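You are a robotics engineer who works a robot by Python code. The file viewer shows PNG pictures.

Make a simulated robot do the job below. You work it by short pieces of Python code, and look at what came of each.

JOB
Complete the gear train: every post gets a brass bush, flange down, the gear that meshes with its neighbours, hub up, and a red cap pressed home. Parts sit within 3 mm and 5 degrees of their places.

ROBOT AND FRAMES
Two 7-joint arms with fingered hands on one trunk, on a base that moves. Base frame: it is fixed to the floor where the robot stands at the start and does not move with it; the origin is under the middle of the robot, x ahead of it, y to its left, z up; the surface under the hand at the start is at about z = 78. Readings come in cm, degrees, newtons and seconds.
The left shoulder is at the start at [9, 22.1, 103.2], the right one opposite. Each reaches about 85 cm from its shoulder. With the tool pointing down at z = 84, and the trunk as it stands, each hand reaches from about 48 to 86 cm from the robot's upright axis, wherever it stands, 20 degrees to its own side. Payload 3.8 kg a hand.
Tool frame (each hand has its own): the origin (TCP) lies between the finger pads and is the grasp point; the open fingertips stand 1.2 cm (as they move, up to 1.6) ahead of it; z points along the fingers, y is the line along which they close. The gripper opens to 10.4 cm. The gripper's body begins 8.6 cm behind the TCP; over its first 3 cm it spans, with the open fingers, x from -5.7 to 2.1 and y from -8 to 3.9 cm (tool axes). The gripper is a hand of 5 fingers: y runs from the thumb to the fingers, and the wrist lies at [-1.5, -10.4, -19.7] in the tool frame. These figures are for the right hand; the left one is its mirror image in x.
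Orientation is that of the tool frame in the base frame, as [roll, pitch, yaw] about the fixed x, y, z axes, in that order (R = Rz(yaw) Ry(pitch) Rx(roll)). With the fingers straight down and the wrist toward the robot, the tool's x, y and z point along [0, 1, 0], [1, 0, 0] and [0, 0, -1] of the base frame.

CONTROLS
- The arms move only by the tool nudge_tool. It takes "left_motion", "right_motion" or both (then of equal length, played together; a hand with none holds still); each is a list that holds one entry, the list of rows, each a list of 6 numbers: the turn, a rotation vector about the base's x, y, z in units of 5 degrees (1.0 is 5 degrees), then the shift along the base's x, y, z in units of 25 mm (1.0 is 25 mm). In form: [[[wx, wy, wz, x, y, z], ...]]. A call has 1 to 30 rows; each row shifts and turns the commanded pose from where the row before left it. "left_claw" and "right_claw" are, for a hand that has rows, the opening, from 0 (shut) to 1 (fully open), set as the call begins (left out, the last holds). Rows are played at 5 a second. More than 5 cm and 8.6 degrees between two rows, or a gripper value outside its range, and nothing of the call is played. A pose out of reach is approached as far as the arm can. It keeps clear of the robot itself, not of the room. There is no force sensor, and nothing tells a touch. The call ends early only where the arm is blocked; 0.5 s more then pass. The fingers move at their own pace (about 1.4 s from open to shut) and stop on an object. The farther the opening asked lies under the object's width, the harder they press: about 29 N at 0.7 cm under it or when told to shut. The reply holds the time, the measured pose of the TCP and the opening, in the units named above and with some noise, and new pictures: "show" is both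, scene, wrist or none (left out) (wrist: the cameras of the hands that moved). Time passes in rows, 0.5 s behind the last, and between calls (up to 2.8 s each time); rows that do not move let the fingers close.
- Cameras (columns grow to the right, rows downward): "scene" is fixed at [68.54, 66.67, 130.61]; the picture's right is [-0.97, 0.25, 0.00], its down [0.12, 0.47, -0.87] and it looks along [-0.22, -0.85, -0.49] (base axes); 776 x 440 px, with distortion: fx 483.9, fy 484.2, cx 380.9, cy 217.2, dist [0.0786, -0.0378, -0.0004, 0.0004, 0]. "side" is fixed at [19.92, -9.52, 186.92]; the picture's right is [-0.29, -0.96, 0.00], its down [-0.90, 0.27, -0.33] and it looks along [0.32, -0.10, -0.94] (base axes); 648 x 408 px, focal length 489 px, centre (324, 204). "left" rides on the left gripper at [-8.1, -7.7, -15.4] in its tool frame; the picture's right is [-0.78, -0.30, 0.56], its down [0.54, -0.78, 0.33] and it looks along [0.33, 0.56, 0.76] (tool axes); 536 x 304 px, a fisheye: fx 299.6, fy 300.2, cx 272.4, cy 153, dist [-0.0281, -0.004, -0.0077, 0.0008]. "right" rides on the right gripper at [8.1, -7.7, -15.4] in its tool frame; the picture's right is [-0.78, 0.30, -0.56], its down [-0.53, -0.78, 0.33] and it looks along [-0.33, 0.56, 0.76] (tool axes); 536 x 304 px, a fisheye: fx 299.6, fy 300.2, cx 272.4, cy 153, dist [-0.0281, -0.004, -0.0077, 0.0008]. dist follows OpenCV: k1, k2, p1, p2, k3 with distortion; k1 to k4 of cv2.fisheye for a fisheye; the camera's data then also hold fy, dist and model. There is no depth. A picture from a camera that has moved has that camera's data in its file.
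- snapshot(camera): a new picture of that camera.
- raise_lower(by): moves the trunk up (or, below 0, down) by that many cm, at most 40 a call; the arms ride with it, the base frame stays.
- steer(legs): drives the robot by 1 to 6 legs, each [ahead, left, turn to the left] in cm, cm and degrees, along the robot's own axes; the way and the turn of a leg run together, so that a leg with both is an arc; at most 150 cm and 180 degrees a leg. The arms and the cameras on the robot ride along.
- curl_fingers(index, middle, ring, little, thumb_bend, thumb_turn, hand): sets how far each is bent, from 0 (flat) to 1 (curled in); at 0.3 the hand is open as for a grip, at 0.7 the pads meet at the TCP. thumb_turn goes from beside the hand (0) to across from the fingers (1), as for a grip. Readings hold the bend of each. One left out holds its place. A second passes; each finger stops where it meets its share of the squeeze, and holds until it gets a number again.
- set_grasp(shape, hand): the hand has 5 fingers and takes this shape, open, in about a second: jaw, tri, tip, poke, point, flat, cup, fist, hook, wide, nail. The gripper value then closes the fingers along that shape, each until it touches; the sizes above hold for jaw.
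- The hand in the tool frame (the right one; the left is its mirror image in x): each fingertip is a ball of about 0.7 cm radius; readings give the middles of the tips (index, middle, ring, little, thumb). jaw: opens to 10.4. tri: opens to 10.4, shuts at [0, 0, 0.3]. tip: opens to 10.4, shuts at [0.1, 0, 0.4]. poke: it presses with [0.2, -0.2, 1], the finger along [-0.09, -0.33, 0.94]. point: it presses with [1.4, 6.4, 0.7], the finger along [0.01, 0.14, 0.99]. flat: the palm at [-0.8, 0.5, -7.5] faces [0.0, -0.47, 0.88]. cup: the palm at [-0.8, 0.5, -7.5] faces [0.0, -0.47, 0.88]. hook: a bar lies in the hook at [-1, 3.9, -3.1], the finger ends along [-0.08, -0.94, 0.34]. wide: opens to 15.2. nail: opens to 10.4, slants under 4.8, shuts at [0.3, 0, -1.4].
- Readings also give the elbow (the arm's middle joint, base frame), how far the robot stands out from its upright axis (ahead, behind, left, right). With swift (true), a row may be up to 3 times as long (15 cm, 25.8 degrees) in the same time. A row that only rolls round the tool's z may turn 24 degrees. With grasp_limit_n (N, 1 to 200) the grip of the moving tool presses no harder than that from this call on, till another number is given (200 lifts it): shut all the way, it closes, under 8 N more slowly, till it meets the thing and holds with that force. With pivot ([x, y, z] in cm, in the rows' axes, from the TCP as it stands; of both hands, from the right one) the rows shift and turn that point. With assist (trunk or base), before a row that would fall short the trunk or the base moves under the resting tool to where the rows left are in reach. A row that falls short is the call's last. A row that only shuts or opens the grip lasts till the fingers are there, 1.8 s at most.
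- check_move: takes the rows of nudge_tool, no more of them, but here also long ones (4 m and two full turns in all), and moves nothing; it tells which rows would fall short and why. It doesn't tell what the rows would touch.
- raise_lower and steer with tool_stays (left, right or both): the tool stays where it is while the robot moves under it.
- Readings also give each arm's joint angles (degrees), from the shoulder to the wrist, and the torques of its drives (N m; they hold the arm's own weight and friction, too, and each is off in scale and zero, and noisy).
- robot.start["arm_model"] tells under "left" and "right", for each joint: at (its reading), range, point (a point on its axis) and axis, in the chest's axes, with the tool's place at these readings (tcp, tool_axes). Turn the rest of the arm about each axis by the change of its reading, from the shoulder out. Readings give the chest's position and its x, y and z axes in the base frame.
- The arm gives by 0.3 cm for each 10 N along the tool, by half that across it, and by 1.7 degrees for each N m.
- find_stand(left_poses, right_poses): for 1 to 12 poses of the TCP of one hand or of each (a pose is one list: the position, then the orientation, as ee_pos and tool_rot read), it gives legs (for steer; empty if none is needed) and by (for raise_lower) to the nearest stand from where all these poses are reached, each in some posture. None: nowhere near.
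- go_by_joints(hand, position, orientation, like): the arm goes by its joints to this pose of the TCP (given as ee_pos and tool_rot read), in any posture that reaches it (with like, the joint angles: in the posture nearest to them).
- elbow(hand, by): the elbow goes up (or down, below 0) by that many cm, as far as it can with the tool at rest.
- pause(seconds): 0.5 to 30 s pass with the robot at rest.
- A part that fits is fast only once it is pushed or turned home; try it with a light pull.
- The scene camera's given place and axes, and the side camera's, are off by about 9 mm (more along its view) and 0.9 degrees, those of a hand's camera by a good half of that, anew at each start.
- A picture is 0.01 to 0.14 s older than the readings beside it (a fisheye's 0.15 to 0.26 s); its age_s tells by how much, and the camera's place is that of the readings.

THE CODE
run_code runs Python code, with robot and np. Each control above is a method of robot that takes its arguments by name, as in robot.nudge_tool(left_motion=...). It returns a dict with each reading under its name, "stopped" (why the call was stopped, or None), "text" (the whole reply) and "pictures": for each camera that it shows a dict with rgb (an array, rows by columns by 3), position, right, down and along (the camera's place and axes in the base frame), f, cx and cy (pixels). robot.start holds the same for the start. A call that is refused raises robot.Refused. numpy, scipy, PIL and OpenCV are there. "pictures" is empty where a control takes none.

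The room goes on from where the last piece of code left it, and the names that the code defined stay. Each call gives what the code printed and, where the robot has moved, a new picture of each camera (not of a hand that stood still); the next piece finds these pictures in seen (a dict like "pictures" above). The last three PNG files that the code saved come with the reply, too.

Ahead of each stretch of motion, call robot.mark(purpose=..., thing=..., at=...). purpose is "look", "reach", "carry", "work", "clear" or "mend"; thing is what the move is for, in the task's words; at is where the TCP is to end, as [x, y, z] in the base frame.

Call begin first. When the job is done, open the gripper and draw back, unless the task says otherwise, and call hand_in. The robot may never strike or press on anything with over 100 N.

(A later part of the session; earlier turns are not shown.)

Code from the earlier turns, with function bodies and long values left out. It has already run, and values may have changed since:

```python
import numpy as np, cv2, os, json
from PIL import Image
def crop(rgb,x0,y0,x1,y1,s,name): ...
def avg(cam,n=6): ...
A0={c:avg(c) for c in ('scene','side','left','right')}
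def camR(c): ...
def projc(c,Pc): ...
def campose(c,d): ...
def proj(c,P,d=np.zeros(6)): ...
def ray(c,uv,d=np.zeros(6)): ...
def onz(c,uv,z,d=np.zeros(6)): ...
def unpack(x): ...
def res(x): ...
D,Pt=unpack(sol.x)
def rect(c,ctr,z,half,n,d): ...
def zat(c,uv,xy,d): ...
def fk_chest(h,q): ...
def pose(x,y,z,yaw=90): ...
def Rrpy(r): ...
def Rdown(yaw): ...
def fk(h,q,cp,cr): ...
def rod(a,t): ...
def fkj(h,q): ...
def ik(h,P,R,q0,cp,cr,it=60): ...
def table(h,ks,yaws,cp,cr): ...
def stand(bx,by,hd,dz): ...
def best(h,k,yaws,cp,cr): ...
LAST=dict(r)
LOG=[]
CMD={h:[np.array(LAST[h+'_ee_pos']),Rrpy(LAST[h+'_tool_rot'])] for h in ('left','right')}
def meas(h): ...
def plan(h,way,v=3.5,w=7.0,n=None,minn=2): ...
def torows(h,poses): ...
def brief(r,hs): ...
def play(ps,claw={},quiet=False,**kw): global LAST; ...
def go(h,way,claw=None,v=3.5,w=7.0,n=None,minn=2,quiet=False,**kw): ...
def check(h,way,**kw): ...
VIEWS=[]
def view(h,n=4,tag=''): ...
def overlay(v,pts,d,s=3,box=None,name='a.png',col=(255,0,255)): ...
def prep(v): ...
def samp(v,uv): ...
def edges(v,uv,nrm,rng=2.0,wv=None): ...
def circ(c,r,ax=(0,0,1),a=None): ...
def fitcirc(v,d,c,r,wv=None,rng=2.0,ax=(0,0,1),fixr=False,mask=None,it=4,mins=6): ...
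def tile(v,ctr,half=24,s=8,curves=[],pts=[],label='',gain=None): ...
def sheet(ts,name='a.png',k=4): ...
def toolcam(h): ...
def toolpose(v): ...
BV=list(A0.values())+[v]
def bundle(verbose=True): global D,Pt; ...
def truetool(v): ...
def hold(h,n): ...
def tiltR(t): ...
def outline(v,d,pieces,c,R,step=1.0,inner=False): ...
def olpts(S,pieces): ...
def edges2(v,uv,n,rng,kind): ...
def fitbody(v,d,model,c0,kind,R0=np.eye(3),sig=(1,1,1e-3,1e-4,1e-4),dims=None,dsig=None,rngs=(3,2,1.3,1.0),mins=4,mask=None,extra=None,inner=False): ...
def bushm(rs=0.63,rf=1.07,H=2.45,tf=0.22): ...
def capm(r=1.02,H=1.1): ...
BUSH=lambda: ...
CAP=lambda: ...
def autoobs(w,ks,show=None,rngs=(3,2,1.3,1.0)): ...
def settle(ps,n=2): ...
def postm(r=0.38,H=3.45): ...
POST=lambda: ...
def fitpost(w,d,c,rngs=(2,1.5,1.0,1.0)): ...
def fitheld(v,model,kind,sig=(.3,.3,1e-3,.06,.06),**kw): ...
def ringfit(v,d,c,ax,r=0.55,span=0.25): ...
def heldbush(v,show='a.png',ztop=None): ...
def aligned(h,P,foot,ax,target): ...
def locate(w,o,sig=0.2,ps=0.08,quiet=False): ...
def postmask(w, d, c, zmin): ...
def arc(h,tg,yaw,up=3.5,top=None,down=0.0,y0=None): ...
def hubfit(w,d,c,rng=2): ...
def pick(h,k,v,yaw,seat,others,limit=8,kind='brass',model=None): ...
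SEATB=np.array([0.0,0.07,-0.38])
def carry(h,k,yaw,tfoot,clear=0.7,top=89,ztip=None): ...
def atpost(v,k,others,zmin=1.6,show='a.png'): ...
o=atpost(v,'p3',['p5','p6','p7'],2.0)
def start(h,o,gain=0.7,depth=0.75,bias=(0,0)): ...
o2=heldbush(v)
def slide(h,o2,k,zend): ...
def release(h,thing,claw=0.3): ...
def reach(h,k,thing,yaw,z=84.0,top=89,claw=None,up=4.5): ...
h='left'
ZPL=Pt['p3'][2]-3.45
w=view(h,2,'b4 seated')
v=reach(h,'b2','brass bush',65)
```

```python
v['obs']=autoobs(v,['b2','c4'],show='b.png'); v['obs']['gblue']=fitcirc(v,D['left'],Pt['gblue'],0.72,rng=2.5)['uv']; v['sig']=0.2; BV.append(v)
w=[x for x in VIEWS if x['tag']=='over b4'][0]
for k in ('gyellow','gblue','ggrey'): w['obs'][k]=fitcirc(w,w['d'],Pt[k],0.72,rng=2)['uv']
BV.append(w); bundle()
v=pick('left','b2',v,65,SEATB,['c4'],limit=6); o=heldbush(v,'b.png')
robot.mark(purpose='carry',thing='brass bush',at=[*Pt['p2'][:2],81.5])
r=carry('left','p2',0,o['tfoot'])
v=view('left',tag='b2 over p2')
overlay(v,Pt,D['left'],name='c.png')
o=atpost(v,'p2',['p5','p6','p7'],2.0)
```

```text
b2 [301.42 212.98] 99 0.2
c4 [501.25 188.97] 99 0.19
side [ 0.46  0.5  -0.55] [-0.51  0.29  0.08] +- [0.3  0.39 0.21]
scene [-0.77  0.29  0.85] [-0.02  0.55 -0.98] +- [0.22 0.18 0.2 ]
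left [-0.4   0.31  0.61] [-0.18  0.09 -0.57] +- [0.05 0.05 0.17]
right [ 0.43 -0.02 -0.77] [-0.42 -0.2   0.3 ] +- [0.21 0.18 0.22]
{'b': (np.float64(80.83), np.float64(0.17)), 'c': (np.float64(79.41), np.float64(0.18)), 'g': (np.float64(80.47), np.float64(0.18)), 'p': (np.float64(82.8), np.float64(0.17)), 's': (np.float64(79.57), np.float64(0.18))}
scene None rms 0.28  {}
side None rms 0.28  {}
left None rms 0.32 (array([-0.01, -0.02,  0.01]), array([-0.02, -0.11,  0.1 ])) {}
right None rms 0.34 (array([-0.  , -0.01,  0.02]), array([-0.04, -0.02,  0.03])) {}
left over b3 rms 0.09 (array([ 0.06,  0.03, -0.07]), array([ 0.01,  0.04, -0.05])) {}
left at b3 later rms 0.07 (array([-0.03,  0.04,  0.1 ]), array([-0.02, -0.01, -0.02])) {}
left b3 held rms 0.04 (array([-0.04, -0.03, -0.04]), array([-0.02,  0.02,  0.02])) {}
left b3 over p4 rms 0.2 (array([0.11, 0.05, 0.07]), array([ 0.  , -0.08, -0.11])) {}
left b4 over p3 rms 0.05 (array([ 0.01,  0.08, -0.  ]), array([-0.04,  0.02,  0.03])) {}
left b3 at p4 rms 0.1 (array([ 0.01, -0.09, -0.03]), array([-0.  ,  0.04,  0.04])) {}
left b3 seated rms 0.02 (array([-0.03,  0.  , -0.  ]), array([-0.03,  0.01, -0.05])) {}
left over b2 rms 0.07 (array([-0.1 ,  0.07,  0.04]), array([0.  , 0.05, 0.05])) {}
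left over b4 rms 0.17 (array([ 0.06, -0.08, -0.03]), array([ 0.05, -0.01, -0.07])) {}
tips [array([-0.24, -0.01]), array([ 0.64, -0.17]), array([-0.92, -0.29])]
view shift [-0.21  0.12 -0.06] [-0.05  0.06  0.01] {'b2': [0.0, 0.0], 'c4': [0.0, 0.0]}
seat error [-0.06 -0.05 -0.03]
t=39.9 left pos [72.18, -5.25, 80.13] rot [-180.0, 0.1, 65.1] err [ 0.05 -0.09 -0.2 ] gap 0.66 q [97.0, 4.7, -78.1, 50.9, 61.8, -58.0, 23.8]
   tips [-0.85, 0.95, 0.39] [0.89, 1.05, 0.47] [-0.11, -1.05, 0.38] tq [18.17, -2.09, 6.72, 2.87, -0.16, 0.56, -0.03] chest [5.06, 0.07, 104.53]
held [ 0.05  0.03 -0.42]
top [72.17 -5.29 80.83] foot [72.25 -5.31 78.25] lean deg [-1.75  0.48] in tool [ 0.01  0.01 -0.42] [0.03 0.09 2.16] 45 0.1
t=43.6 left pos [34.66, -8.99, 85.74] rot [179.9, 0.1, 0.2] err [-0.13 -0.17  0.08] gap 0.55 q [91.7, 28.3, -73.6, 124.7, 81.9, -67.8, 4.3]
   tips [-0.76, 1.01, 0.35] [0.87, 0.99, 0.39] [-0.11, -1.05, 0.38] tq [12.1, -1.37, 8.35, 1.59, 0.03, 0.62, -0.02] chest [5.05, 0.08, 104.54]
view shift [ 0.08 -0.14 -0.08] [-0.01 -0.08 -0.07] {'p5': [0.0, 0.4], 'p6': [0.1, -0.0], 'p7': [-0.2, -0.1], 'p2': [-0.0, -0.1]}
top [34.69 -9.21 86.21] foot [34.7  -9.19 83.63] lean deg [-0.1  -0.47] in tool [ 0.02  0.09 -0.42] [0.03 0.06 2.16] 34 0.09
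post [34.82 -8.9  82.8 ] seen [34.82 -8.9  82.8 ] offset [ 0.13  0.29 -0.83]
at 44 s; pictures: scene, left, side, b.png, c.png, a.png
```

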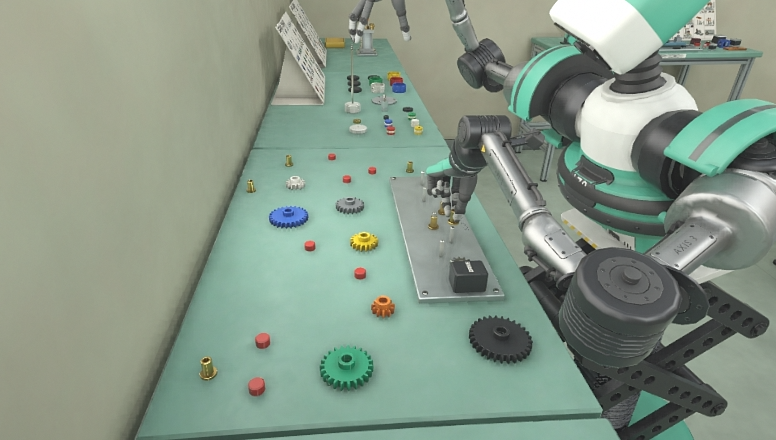

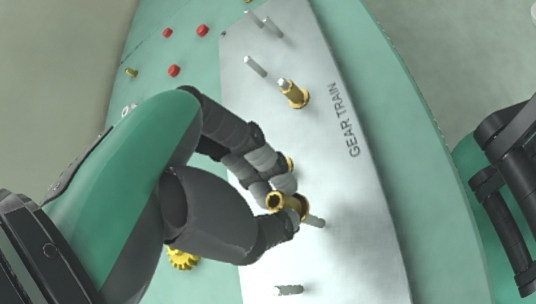

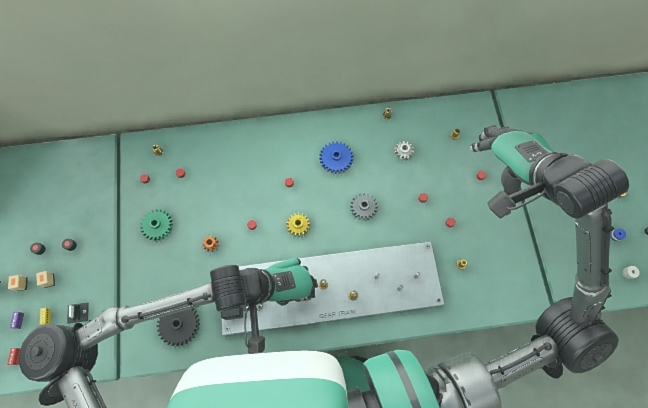

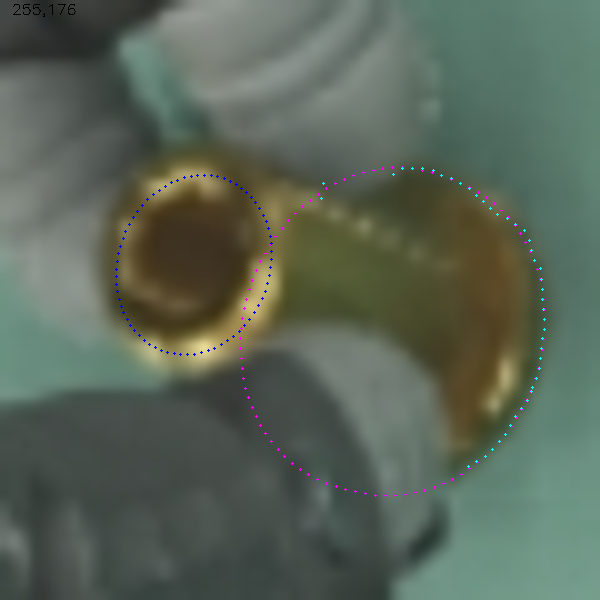

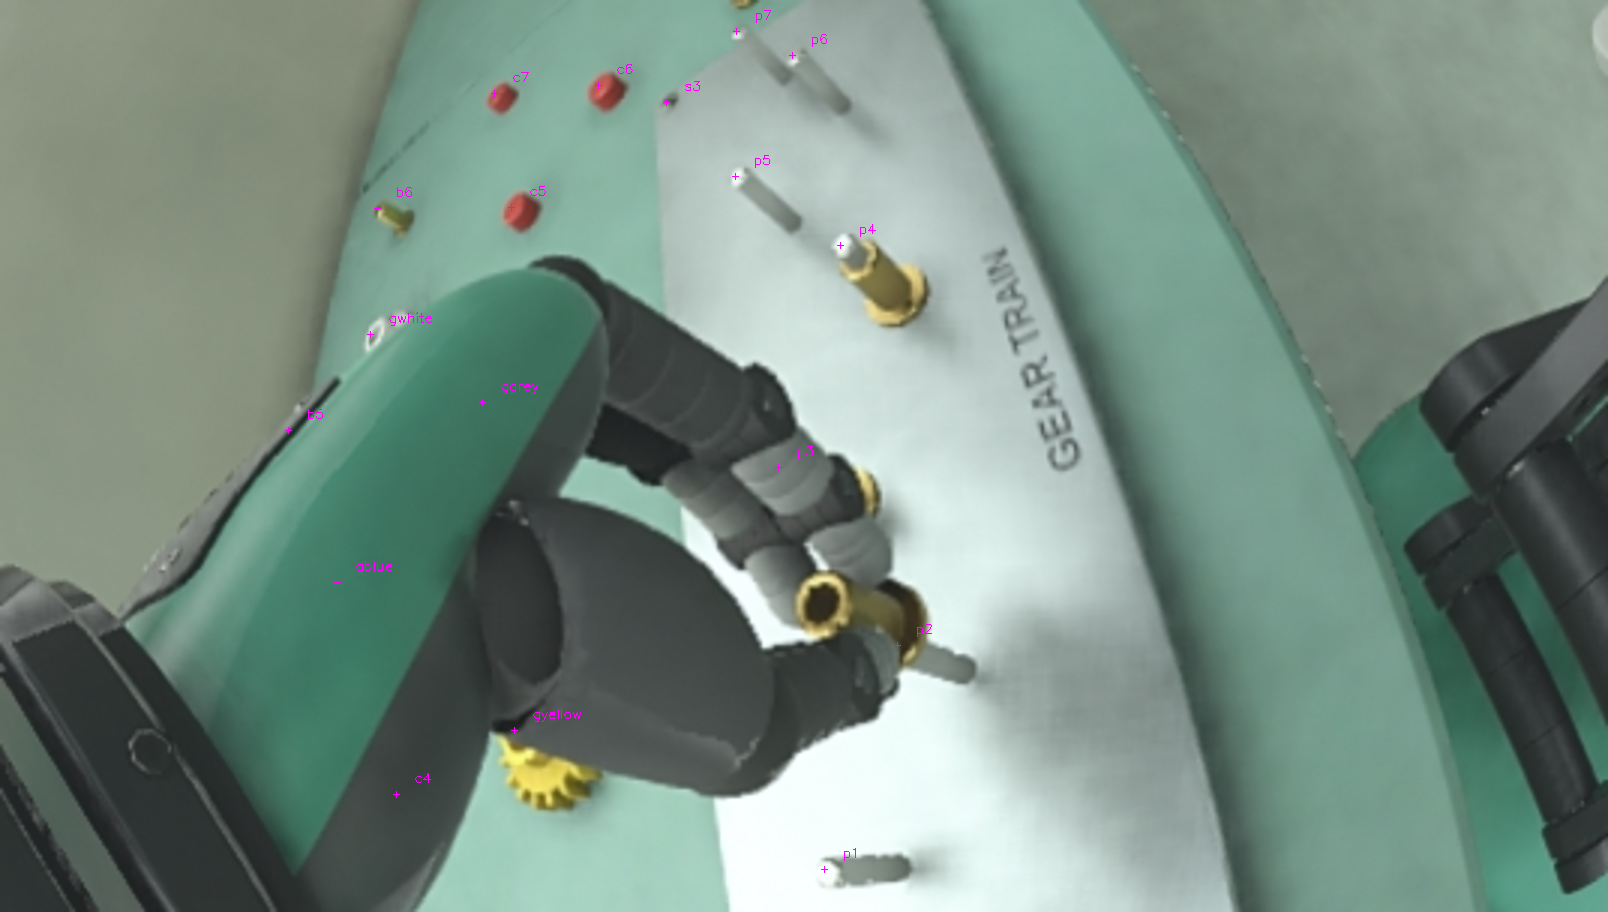

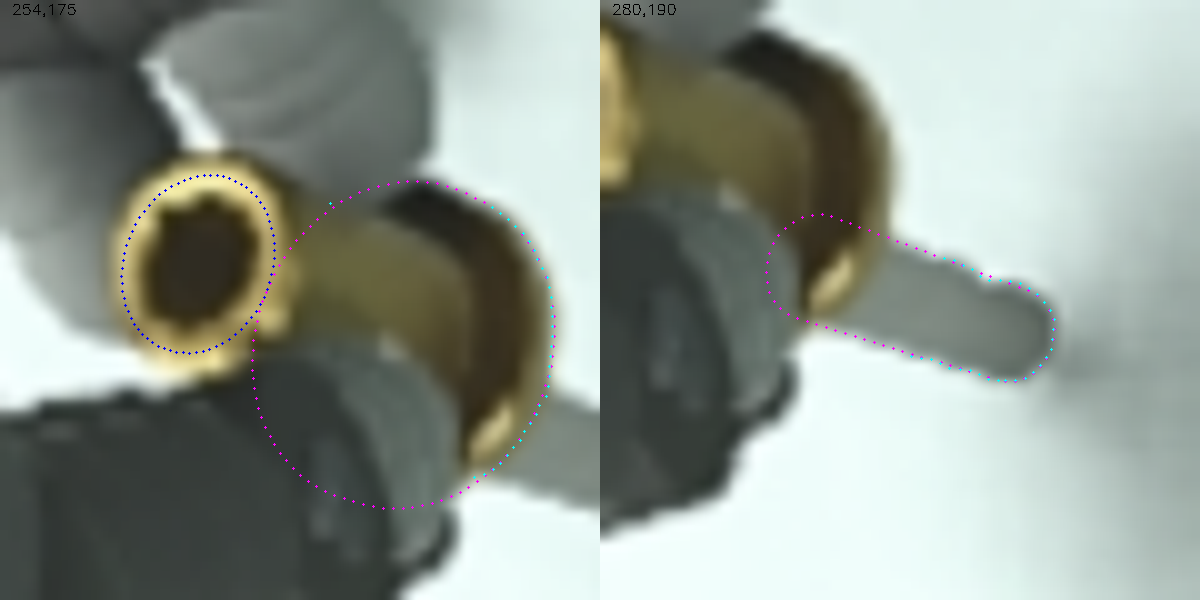

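```python
for l,c in LOG[-12:]: print(l['time'],l['left_ee_pos'],l['left_elbow'])
q=LAST['left_joint angles']; cp=np.array(LAST['chest position']); cr=np.array(LAST['chest axes']).T
P,R,pts=fk('left',q,cp,cr); print(pts)
sd=avg('side',2); sc=avg('scene',2)
e=np.array(LAST['left_elbow']); ax=cr@(fkj('left',q)[3][3:,3]/20); print('axis',ax)
pp={'e':e,'+6':e+6*ax,'-6':e-6*ax,'dn':e-[0,0,7]}
overlay(sc,pp,D['scene'],s=2,name='a.png'); overlay(sd,pp,D['side'],s=4,box=(0,220,260,408),name='b.png')
```

```text
17.6 [31.94, -20.66, 81.38] [38.12, 21.92, 97.36]
20.9 [63.3, -8.47, 83.98] [37.71, 26.17, 99.8]
22.3 [63.3, -8.02, 80.22] [37.45, 26.67, 97.52]
23.8 [63.36, -8.18, 80.25] [37.31, 26.6, 97.94]
27.0 [36.14, -15.34, 85.84] [37.61, 27.02, 98.74]
28.8 [36.14, -14.98, 84.03] [37.33, 28.47, 97.64]
30.9 [36.2, -15.02, 81.39] [36.5, 28.37, 96.26]
32.6 [36.07, -15.08, 81.21] [36.5, 28.37, 96.26]
36.4 [72.2, -5.35, 83.88] [38.34, 21.67, 101.13]
37.8 [72.27, -5.21, 80.17] [37.97, 21.83, 99.33]
39.9 [72.18, -5.25, 80.13] [37.97, 21.83, 99.33]
43.6 [34.66, -8.99, 85.74] [35.56, 33.49, 97.42]
[[  8.86  15.3  103.45]
 [  8.86  22.2  103.45]
 [ 16.32  26.36 101.5 ]
 [ 35.25  33.55  97.45]
 [ 37.5   23.16  99.87]
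 [ 36.06   1.66 105.59]
 [ 36.07  -1.67 101.21]]
axis [-0.11 -0.25 -0.96]
at 44 s; pictures: a.png, b.png
```

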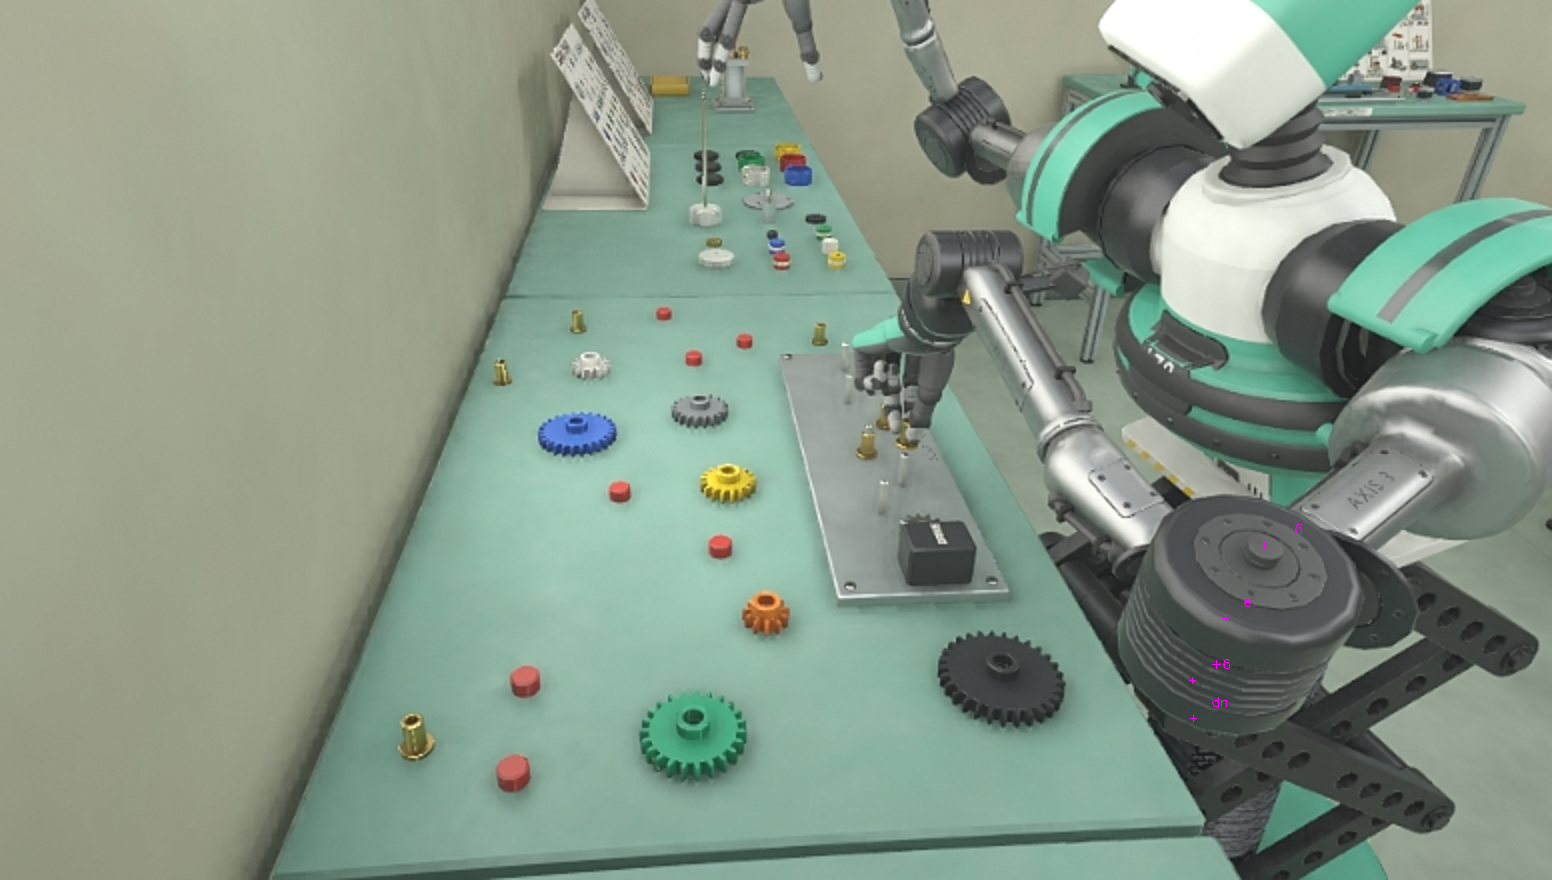

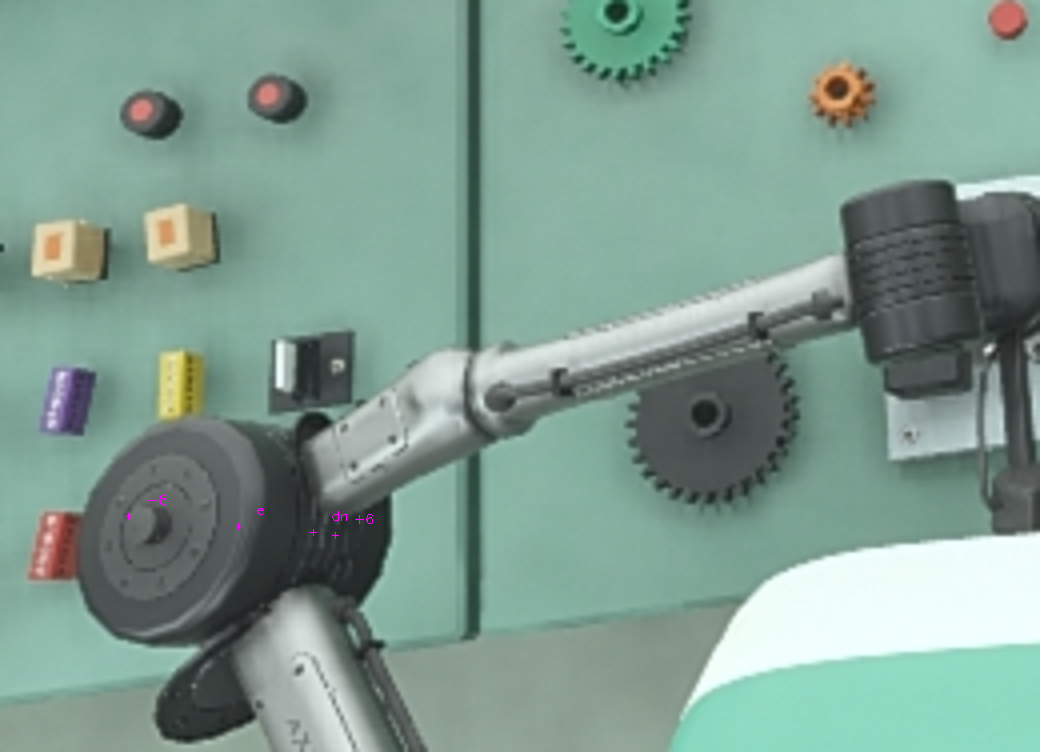

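```python
v['obs'].update(autoobs(v,['p1','c5','c6'],rngs=(2,1.5,1))); BV.append(v); bundle(False)
o=atpost(v,'p2',['p5','p1','c5','c6'],2.0)
r=start('left',o,gain=0.5)
v=view('left',tag='b2 entering'); locate(v,autoobs(v,['p5','p1','c5','c6'],rngs=(2,1.5,1))); o2=heldbush(v); print(Pt['p2'])
tc=toolcam('left')
for nm,u,x in (('PIP',(752,358),-1.9),('DIP',(826,437),-1.7),('MCP',(575,275),-1.8)):
    p,dv=ray(tc,np.array(u)/3-.5,D['left']); print(nm,p+dv*(x-p[0])/dv[0])
w=[x for x in VIEWS if x['tag']=='over b2'][0]
for u in [(1188,0),(1000,198),(815,398),(1140,0),(1000,125),(850,290)]:
    p=onz(w,np.array(u)/3-.5,78.2,w['d']); print(u,p,'u=',round(p[:2]@[0.987,-0.16],2))
print({k:round(Pt[k][:2]@[0.987,-0.16],2) for k in ('b1','b5','b6')})
print(os.listdir('pics')[:40])
```

```text
view shift [ 0.05 -0.06 -0.05] [-0.02 -0.06 -0.03] {'p5': [-0.1, 0.2], 'p1': [-0.0, -0.0], 'c5': [-0.0, 0.0], 'c6': [0.1, -0.1], 'p2': [0.1, -0.0]}
top [34.67 -9.13 86.23] foot [34.68 -9.11 83.65] lean deg [-0.33 -0.33] in tool [ 0.02  0.09 -0.42] [0.04 0.07 2.16] 34 0.1
post [34.83 -8.85 82.77] seen [34.84 -8.85 82.77] offset [ 0.15  0.26 -0.89]
t=45.3 left pos [34.95, -8.59, 83.99] rot [179.9, 0.1, 0.2] err [-0.   -0.04 -0.03] gap 0.56 q [89.7, 29.5, -75.0, 124.8, 80.1, -66.4, 2.9]
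   tips [-0.76, 1.01, 0.35] [0.87, 0.99, 0.39] [-0.11, -1.05, 0.38] tq [11.25, -0.71, 8.24, 2.06, -0.13, 0.43, -0.09] chest [5.04, 0.07, 104.54]
view shift [-0.04 -0.14 -0.09] [0.02 0.04 0.02] {'p5': [0.0, 0.0], 'p1': [-0.0, -0.1], 'c5': [-0.1, 0.1], 'c6': [0.0, -0.0]}
top [35.02 -8.79 84.54] foot [34.88 -8.83 81.96] lean deg [3.05 0.76] in tool [ 0.08  0.06 -0.42] [-0.05  0.09  2.15] 32 0.13
[34.83 -8.85 82.77]
PIP [-1.9   3.48 -3.7 ]
DIP [-1.7   2.85 -1.24]
MCP [-1.8   2.66 -8.24]
(1188, 0) [ 78.67 -26.9   78.2 ] u= 81.95
(1000, 198) [ 80.18 -16.99  78.2 ] u= 81.85
(815, 398) [81.47 -8.42 78.2 ] u= 81.76
(1140, 0) [ 80.38 -26.33  78.2 ] u= 83.55
(1000, 125) [ 82.08 -19.48  78.2 ] u= 84.13
(850, 290) [ 83.06 -11.96  78.2 ] u= 83.9
{'b1': np.float64(75.9), 'b5': np.float64(78.26), 'b6': np.float64(70.46)}
['001_scene.png', '088_left.png', '021_right.json', '092_side.json', '151_right.png', '123_left.png', '113_side.png', '142_left.json', '083_left.json', '100_scene.json', '077_left.png', '053_scene.png', '001_right.png', '012_side.png', '055_side.json', '028_right.json', '139_left.png', '155_scene.json', '065_scene.json', '036_side.json', '014_side.png', '154_scene.png', '054_scene.json', '002_side.png', '070_left.json', '154_scene.json', '092_scene.png', '036_scene.png', '033_side.png', '140_left.png', '074_left.png', '070_left.png', '068_left.json', '119_side.png', '092_right.png', '044_left.png', '046_scene.json', '102_scene.png', '086_right.json', '127_left.json']
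at 45 s; pictures: scene, left, side, a.png
```

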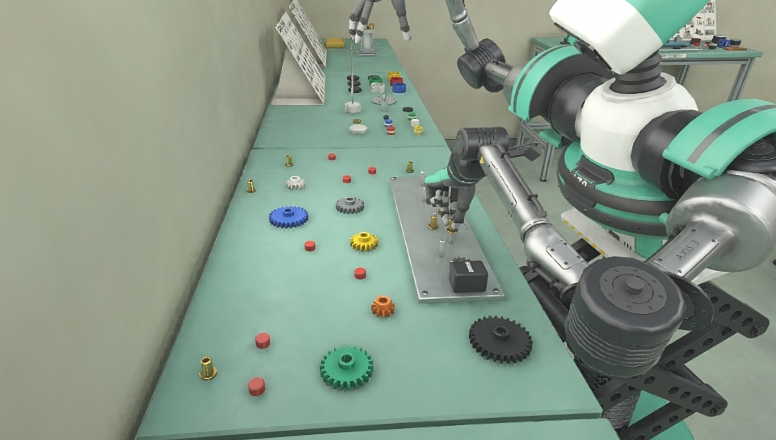

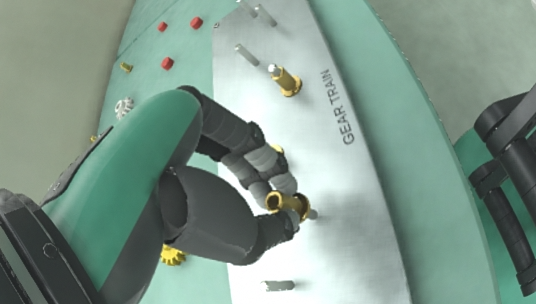

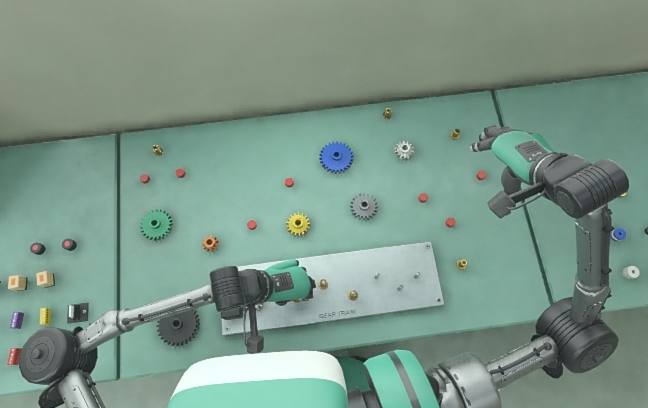

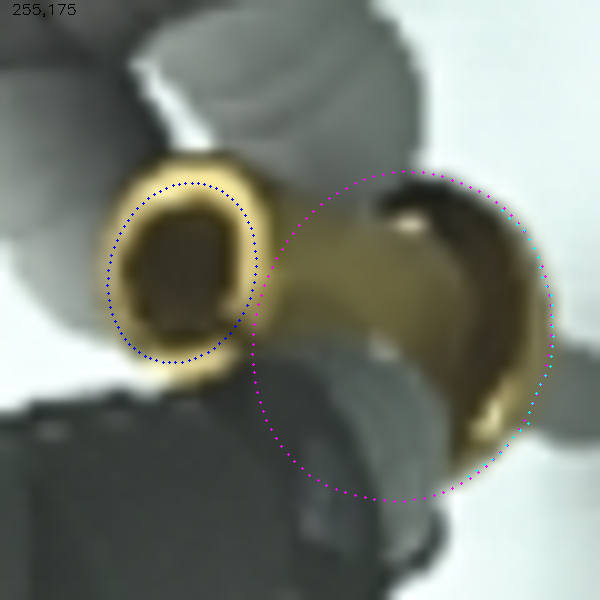

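```python
def slide(h,o2,k,zend,corr=(0,0)):
    dz=o2['foot'][2]-zend; p,R=CMD[h]; p=p+[*corr,0]
    return play({h:[(p-[0,0,dz*a],R) for a in (0.1,0.3,0.52,0.74,0.9,0.98,1.0)]})
r=slide('left',o2,'p2',Pt['p2'][2]-3.45,(-0.1,0))
import glob
fs=sorted(glob.glob('pics/*_scene.png')); print(fs[-8:])
w=[x for x in VIEWS if x['tag']=='over b2'][0]; P,R=truetool(w)
for fn in fs[::-1]:
    im=np.array(Image.open(fn).convert('RGB'))
    if abs(int(im[212,238,1])-int(im[212,238,0]))>45 and im[160,295].mean()<150 and im[160,295,1]-int(im[160,295,0])<20: break
print(fn); sc=dict(A0['scene']); sc['rgb']=im
pp={f'{y}':P+R@[0.9,y,-3.9] for y in (3,4,5,6)}; pp['tip']=P+R@w['tips'][1]; pp['th']=P+R@w['tips'][4]
overlay(sc,pp,D['scene'],s=10,box=(200,180,310,280))
```

```text
t=46.9 left pos [34.85, -8.61, 81.37] rot [179.9, 0.0, 0.3] err [-0.   -0.06 -0.01] gap 0.58 q [88.3, 30.2, -78.3, 125.0, 76.9, -63.7, 2.6]
   tips [-0.76, 1.01, 0.35] [0.87, 0.99, 0.39] [-0.11, -1.05, 0.38] tq [10.44, -1.5, 6.79, 2.74, 0.18, 0.42, -0.08] chest [5.16, 0.03, 104.32]
['pics/113_scene.png', 'pics/119_scene.png', 'pics/125_scene.png', 'pics/135_scene.png', 'pics/151_scene.png', 'pics/154_scene.png', 'pics/155_scene.png', 'pics/161_scene.png']
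pics/135_scene.png
at 47 s; pictures: scene, left, side, a.png
```

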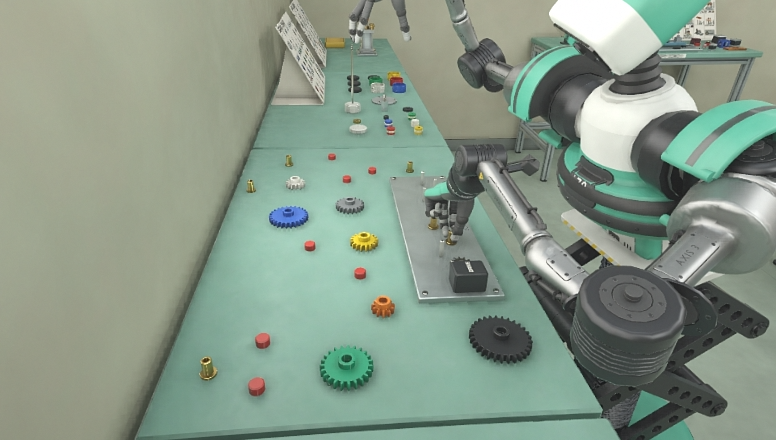

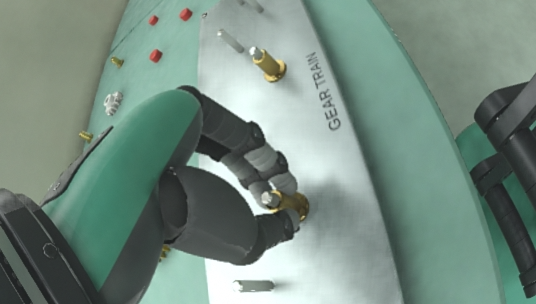

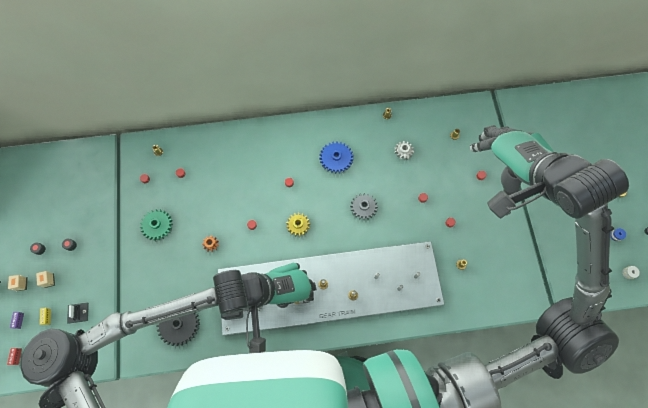

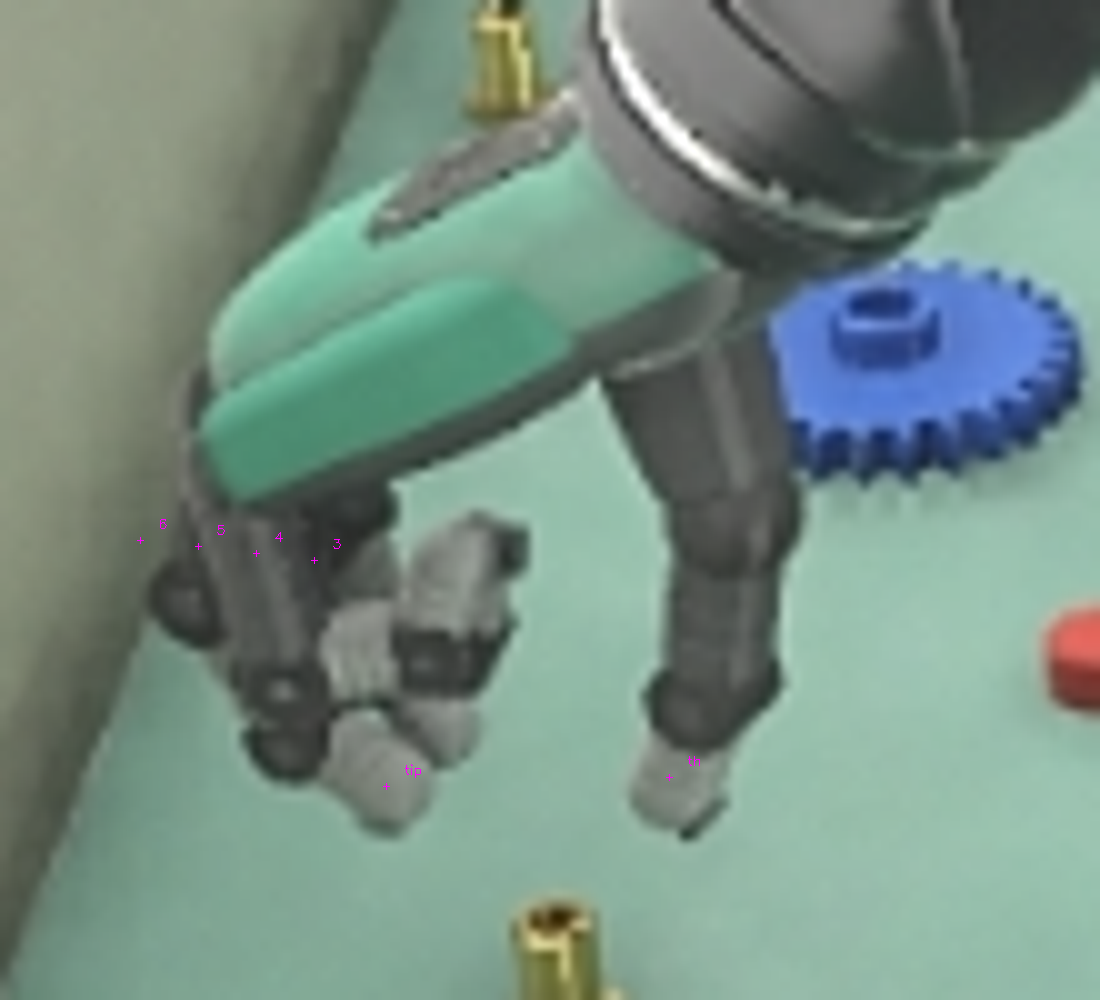

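```python
h='left'
print(check(h,arc(h,[*Pt['b1'][:2],84],105,up=4.5,top=89)+[([*Pt['b1'][:2],80.4],105)]))
release(h,'brass bush',0.27)
v=reach(h,'b1','brass bush',105)
overlay(v,Pt,D['left'])
s=avg('scene',2); crop(s['rgb'],120,240,300,400,6,'b.png')
```

```text
every row is in reach
left fingertips at the last pose, as now bent (base frame): [[80.3, 13.1, 80.0], [79.8, 14.6, 80.0], [78.0, 15.9, 86.8], [77.5, 16.9, 87.3], [78.0, 13.2, 80.1]]
t=53.0 left pos [79.09, 13.69, 83.92] rot [-179.8, -0.1, 104.9] err [-0.02  0.01 -0.08] gap 2.72 q [101.9, 11.1, -75.4, 39.5, 50.8, -68.2, 46.1]
   tips [-0.88, 2.16, 0.35] [0.82, 2.15, 0.42] [0.09, -2.17, 0.34] tq [18.68, -1.41, 5.08, 3.25, -0.52, 0.48, 0.0] chest [5.11, 0.01, 104.2]
at 53 s; pictures: scene, left, side, a.png, b.png
```

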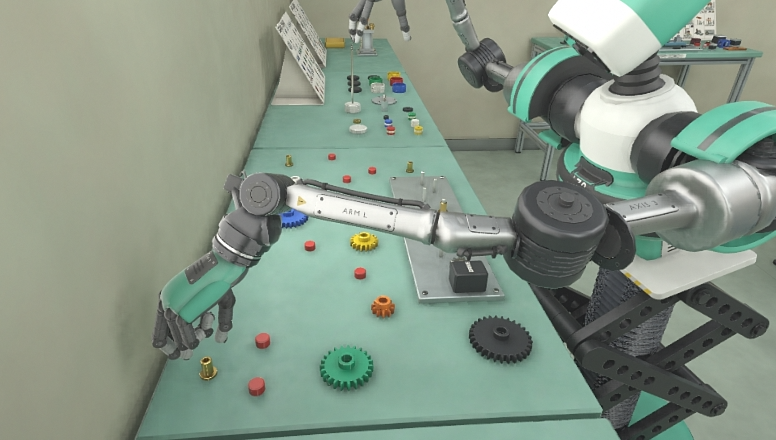

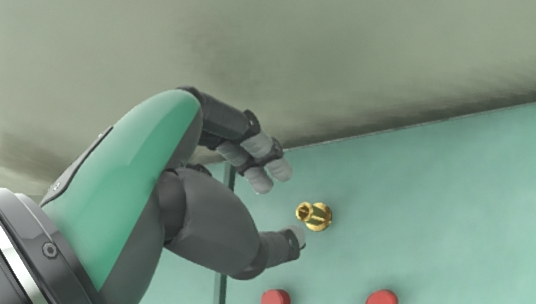

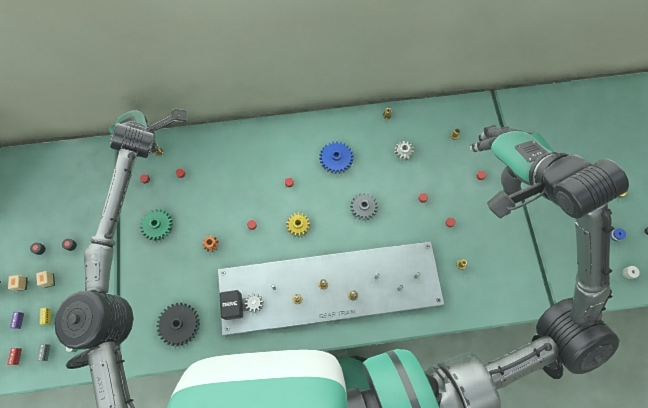

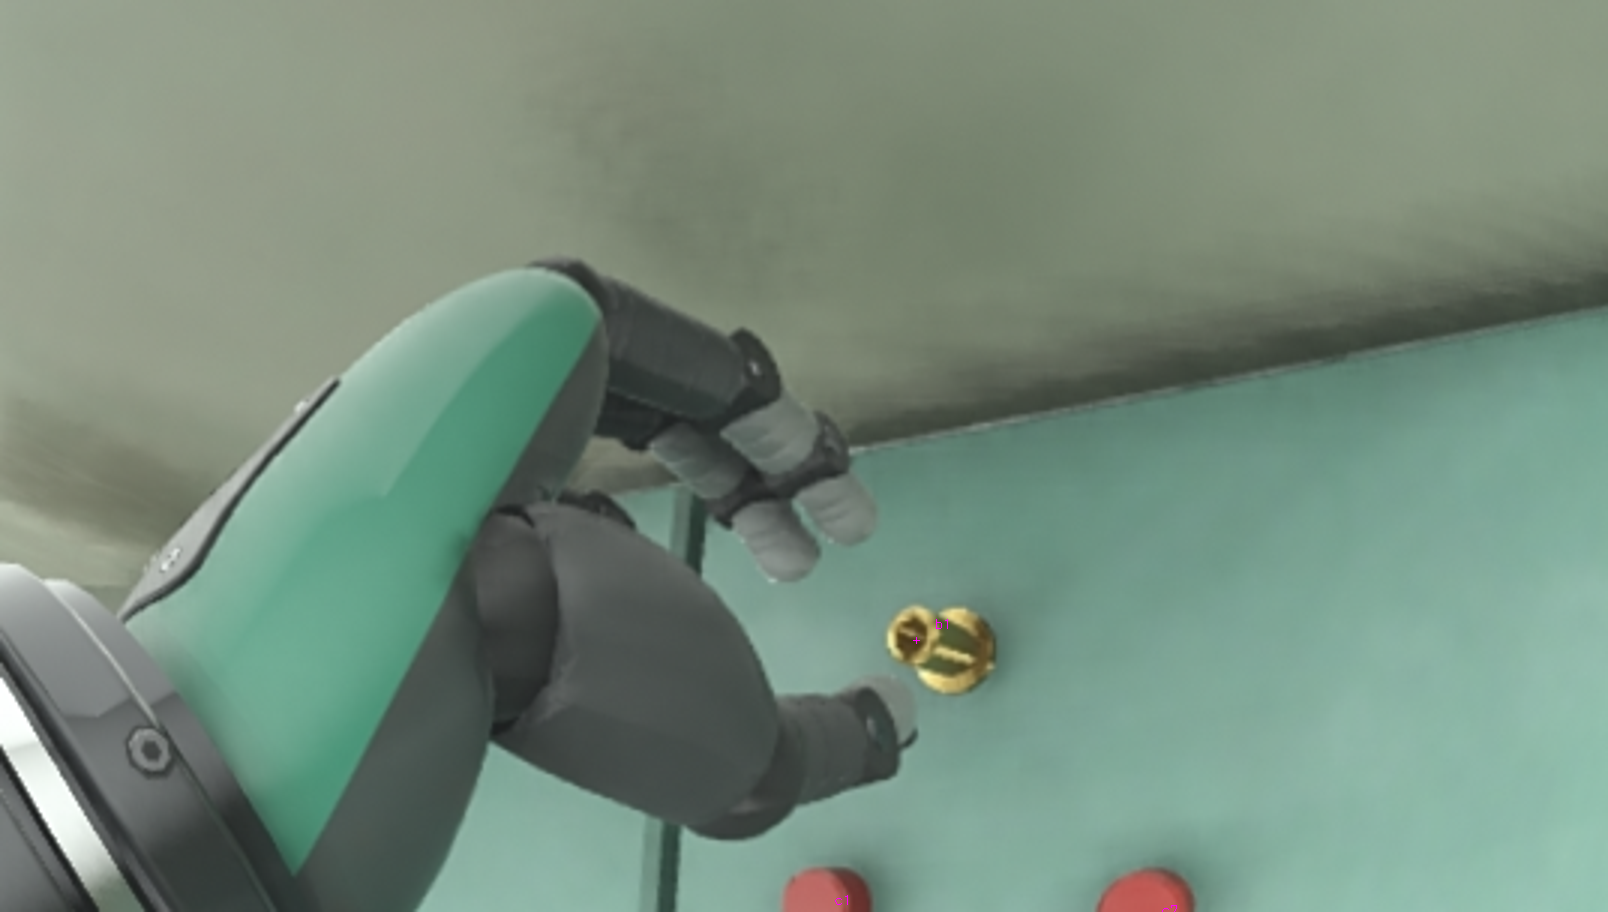

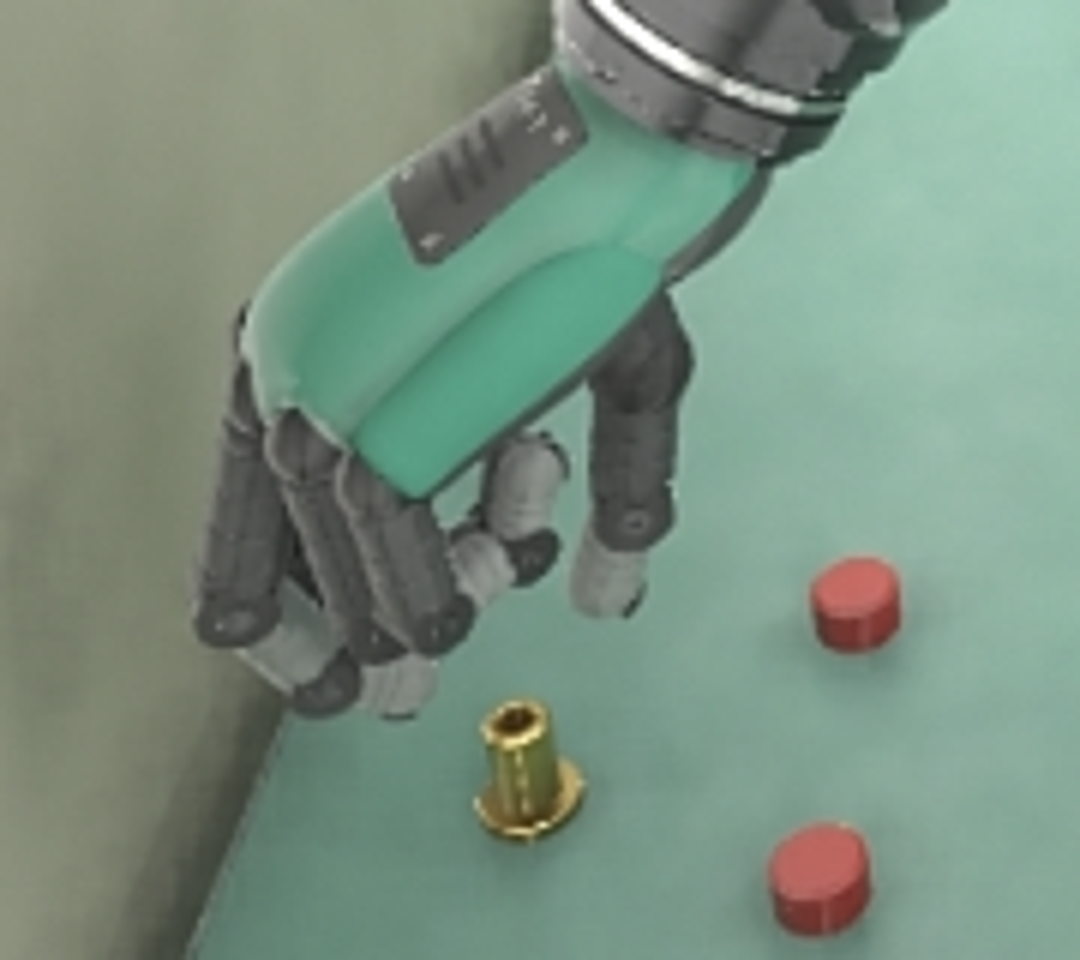

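```python
v['obs']=autoobs(v,['b1','c1','c2'],show='b.png'); v['sig']=0.3; BV.append(v); bundle(False)
v=pick('left','b1',v,105,SEATB,['c1','c2'],limit=6); o=heldbush(v,'b.png')
robot.mark(purpose='carry',thing='brass bush',at=[*Pt['p1'][:2],81.5])
def carry(h,k,yaw,tfoot,clear=0.7,top=89,ztip=None,up=3.0,first=None,bias=(0,0,0)):
    tg=Pt[k]+[0,0,clear]-Rdown(yaw)@tfoot+bias
    if ztip is not None: tg[2]+=ztip-Pt[k][2]
    way=arc(h,tg,yaw,up=up,top=top,down=1.0)
    if first is not None: way[0]=(way[0][0]+first,None)
    return play({h:settle(plan(h,way))})
r=carry('left','p1',5,o['tfoot'],first=np.array([-1.0,0,0]),bias=(0,0.2,-0.1))
v=view('left',tag='b1 over p1')
overlay(v,Pt,D['left'],name='c.png')
o=atpost(v,'p1',['p5','c5','c6'],2.0)
```

```text
b1 [303.35 211.45] 100 0.11
c1 [270.36 301.54] 44 0.09
c2 [379.37 305.06] 44 0.07
view shift [ 0.   -0.02  0.13] [-0.   -0.02  0.01] {'b1': [0.0, -0.2], 'c1': [0.0, 0.2], 'c2': [-0.1, 0.0]}
seat error [ 0.1  -0.06 -0.04]
t=55.9 left pos [78.88, 13.66, 80.03] rot [-179.9, -0.1, 104.9] err [-0.2 -0.1 -0.2] gap 0.51 q [98.3, 11.0, -75.8, 39.3, 48.9, -65.0, 47.5]
   tips [-0.98, 1.09, 0.39] [0.9, 0.94, 0.46] [-0.08, -1.12, 0.34] tq [19.31, -1.17, 5.01, 2.89, -0.39, 0.34, -0.01] chest [5.1, 0.0, 104.2]
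held [ 0.04  0.12 -0.5 ]
top [79.19 13.74 80.75] foot [79.11 13.7  78.18] lean deg [1.78 0.78] in tool [ 0.01  0.16 -0.5 ] [-0.    0.07  2.08] 40 0.11
t=60.3 left pos [38.56, -4.51, 85.45] rot [-179.9, -0.1, 4.9] err [ 0.01 -0.16  0.02] gap 0.0 q [90.8, 37.1, -71.6, 124.6, 84.7, -67.3, -0.3]
   tips [-0.91, 0.35, 0.38] [0.89, 0.36, 0.37] [-0.06, -0.34, 0.19] tq [11.99, -1.72, 8.13, 1.94, 0.11, 0.59, 0.02] chest [5.19, -0.1, 104.4]
view shift [ 0.02  0.01 -0.09] [-0.04 -0.   -0.06] {'p5': [-0.0, 0.2], 'c5': [0.1, 0.1], 'c6': [-0.1, -0.7], 'p1': [0.0, -0.0]}
top [38.89 -4.73 86.07] foot [38.89 -4.73 83.49] lean deg [-0.09  0.07] in tool [ 0.29  0.26 -0.5 ] [0.29 0.27 2.08] 0 9
post [38.56 -4.62 82.75] seen [38.56 -4.62 82.75] offset [-0.33  0.11 -0.74]
at 60 s; pictures: scene, left, side, b.png, c.png, a.png
```

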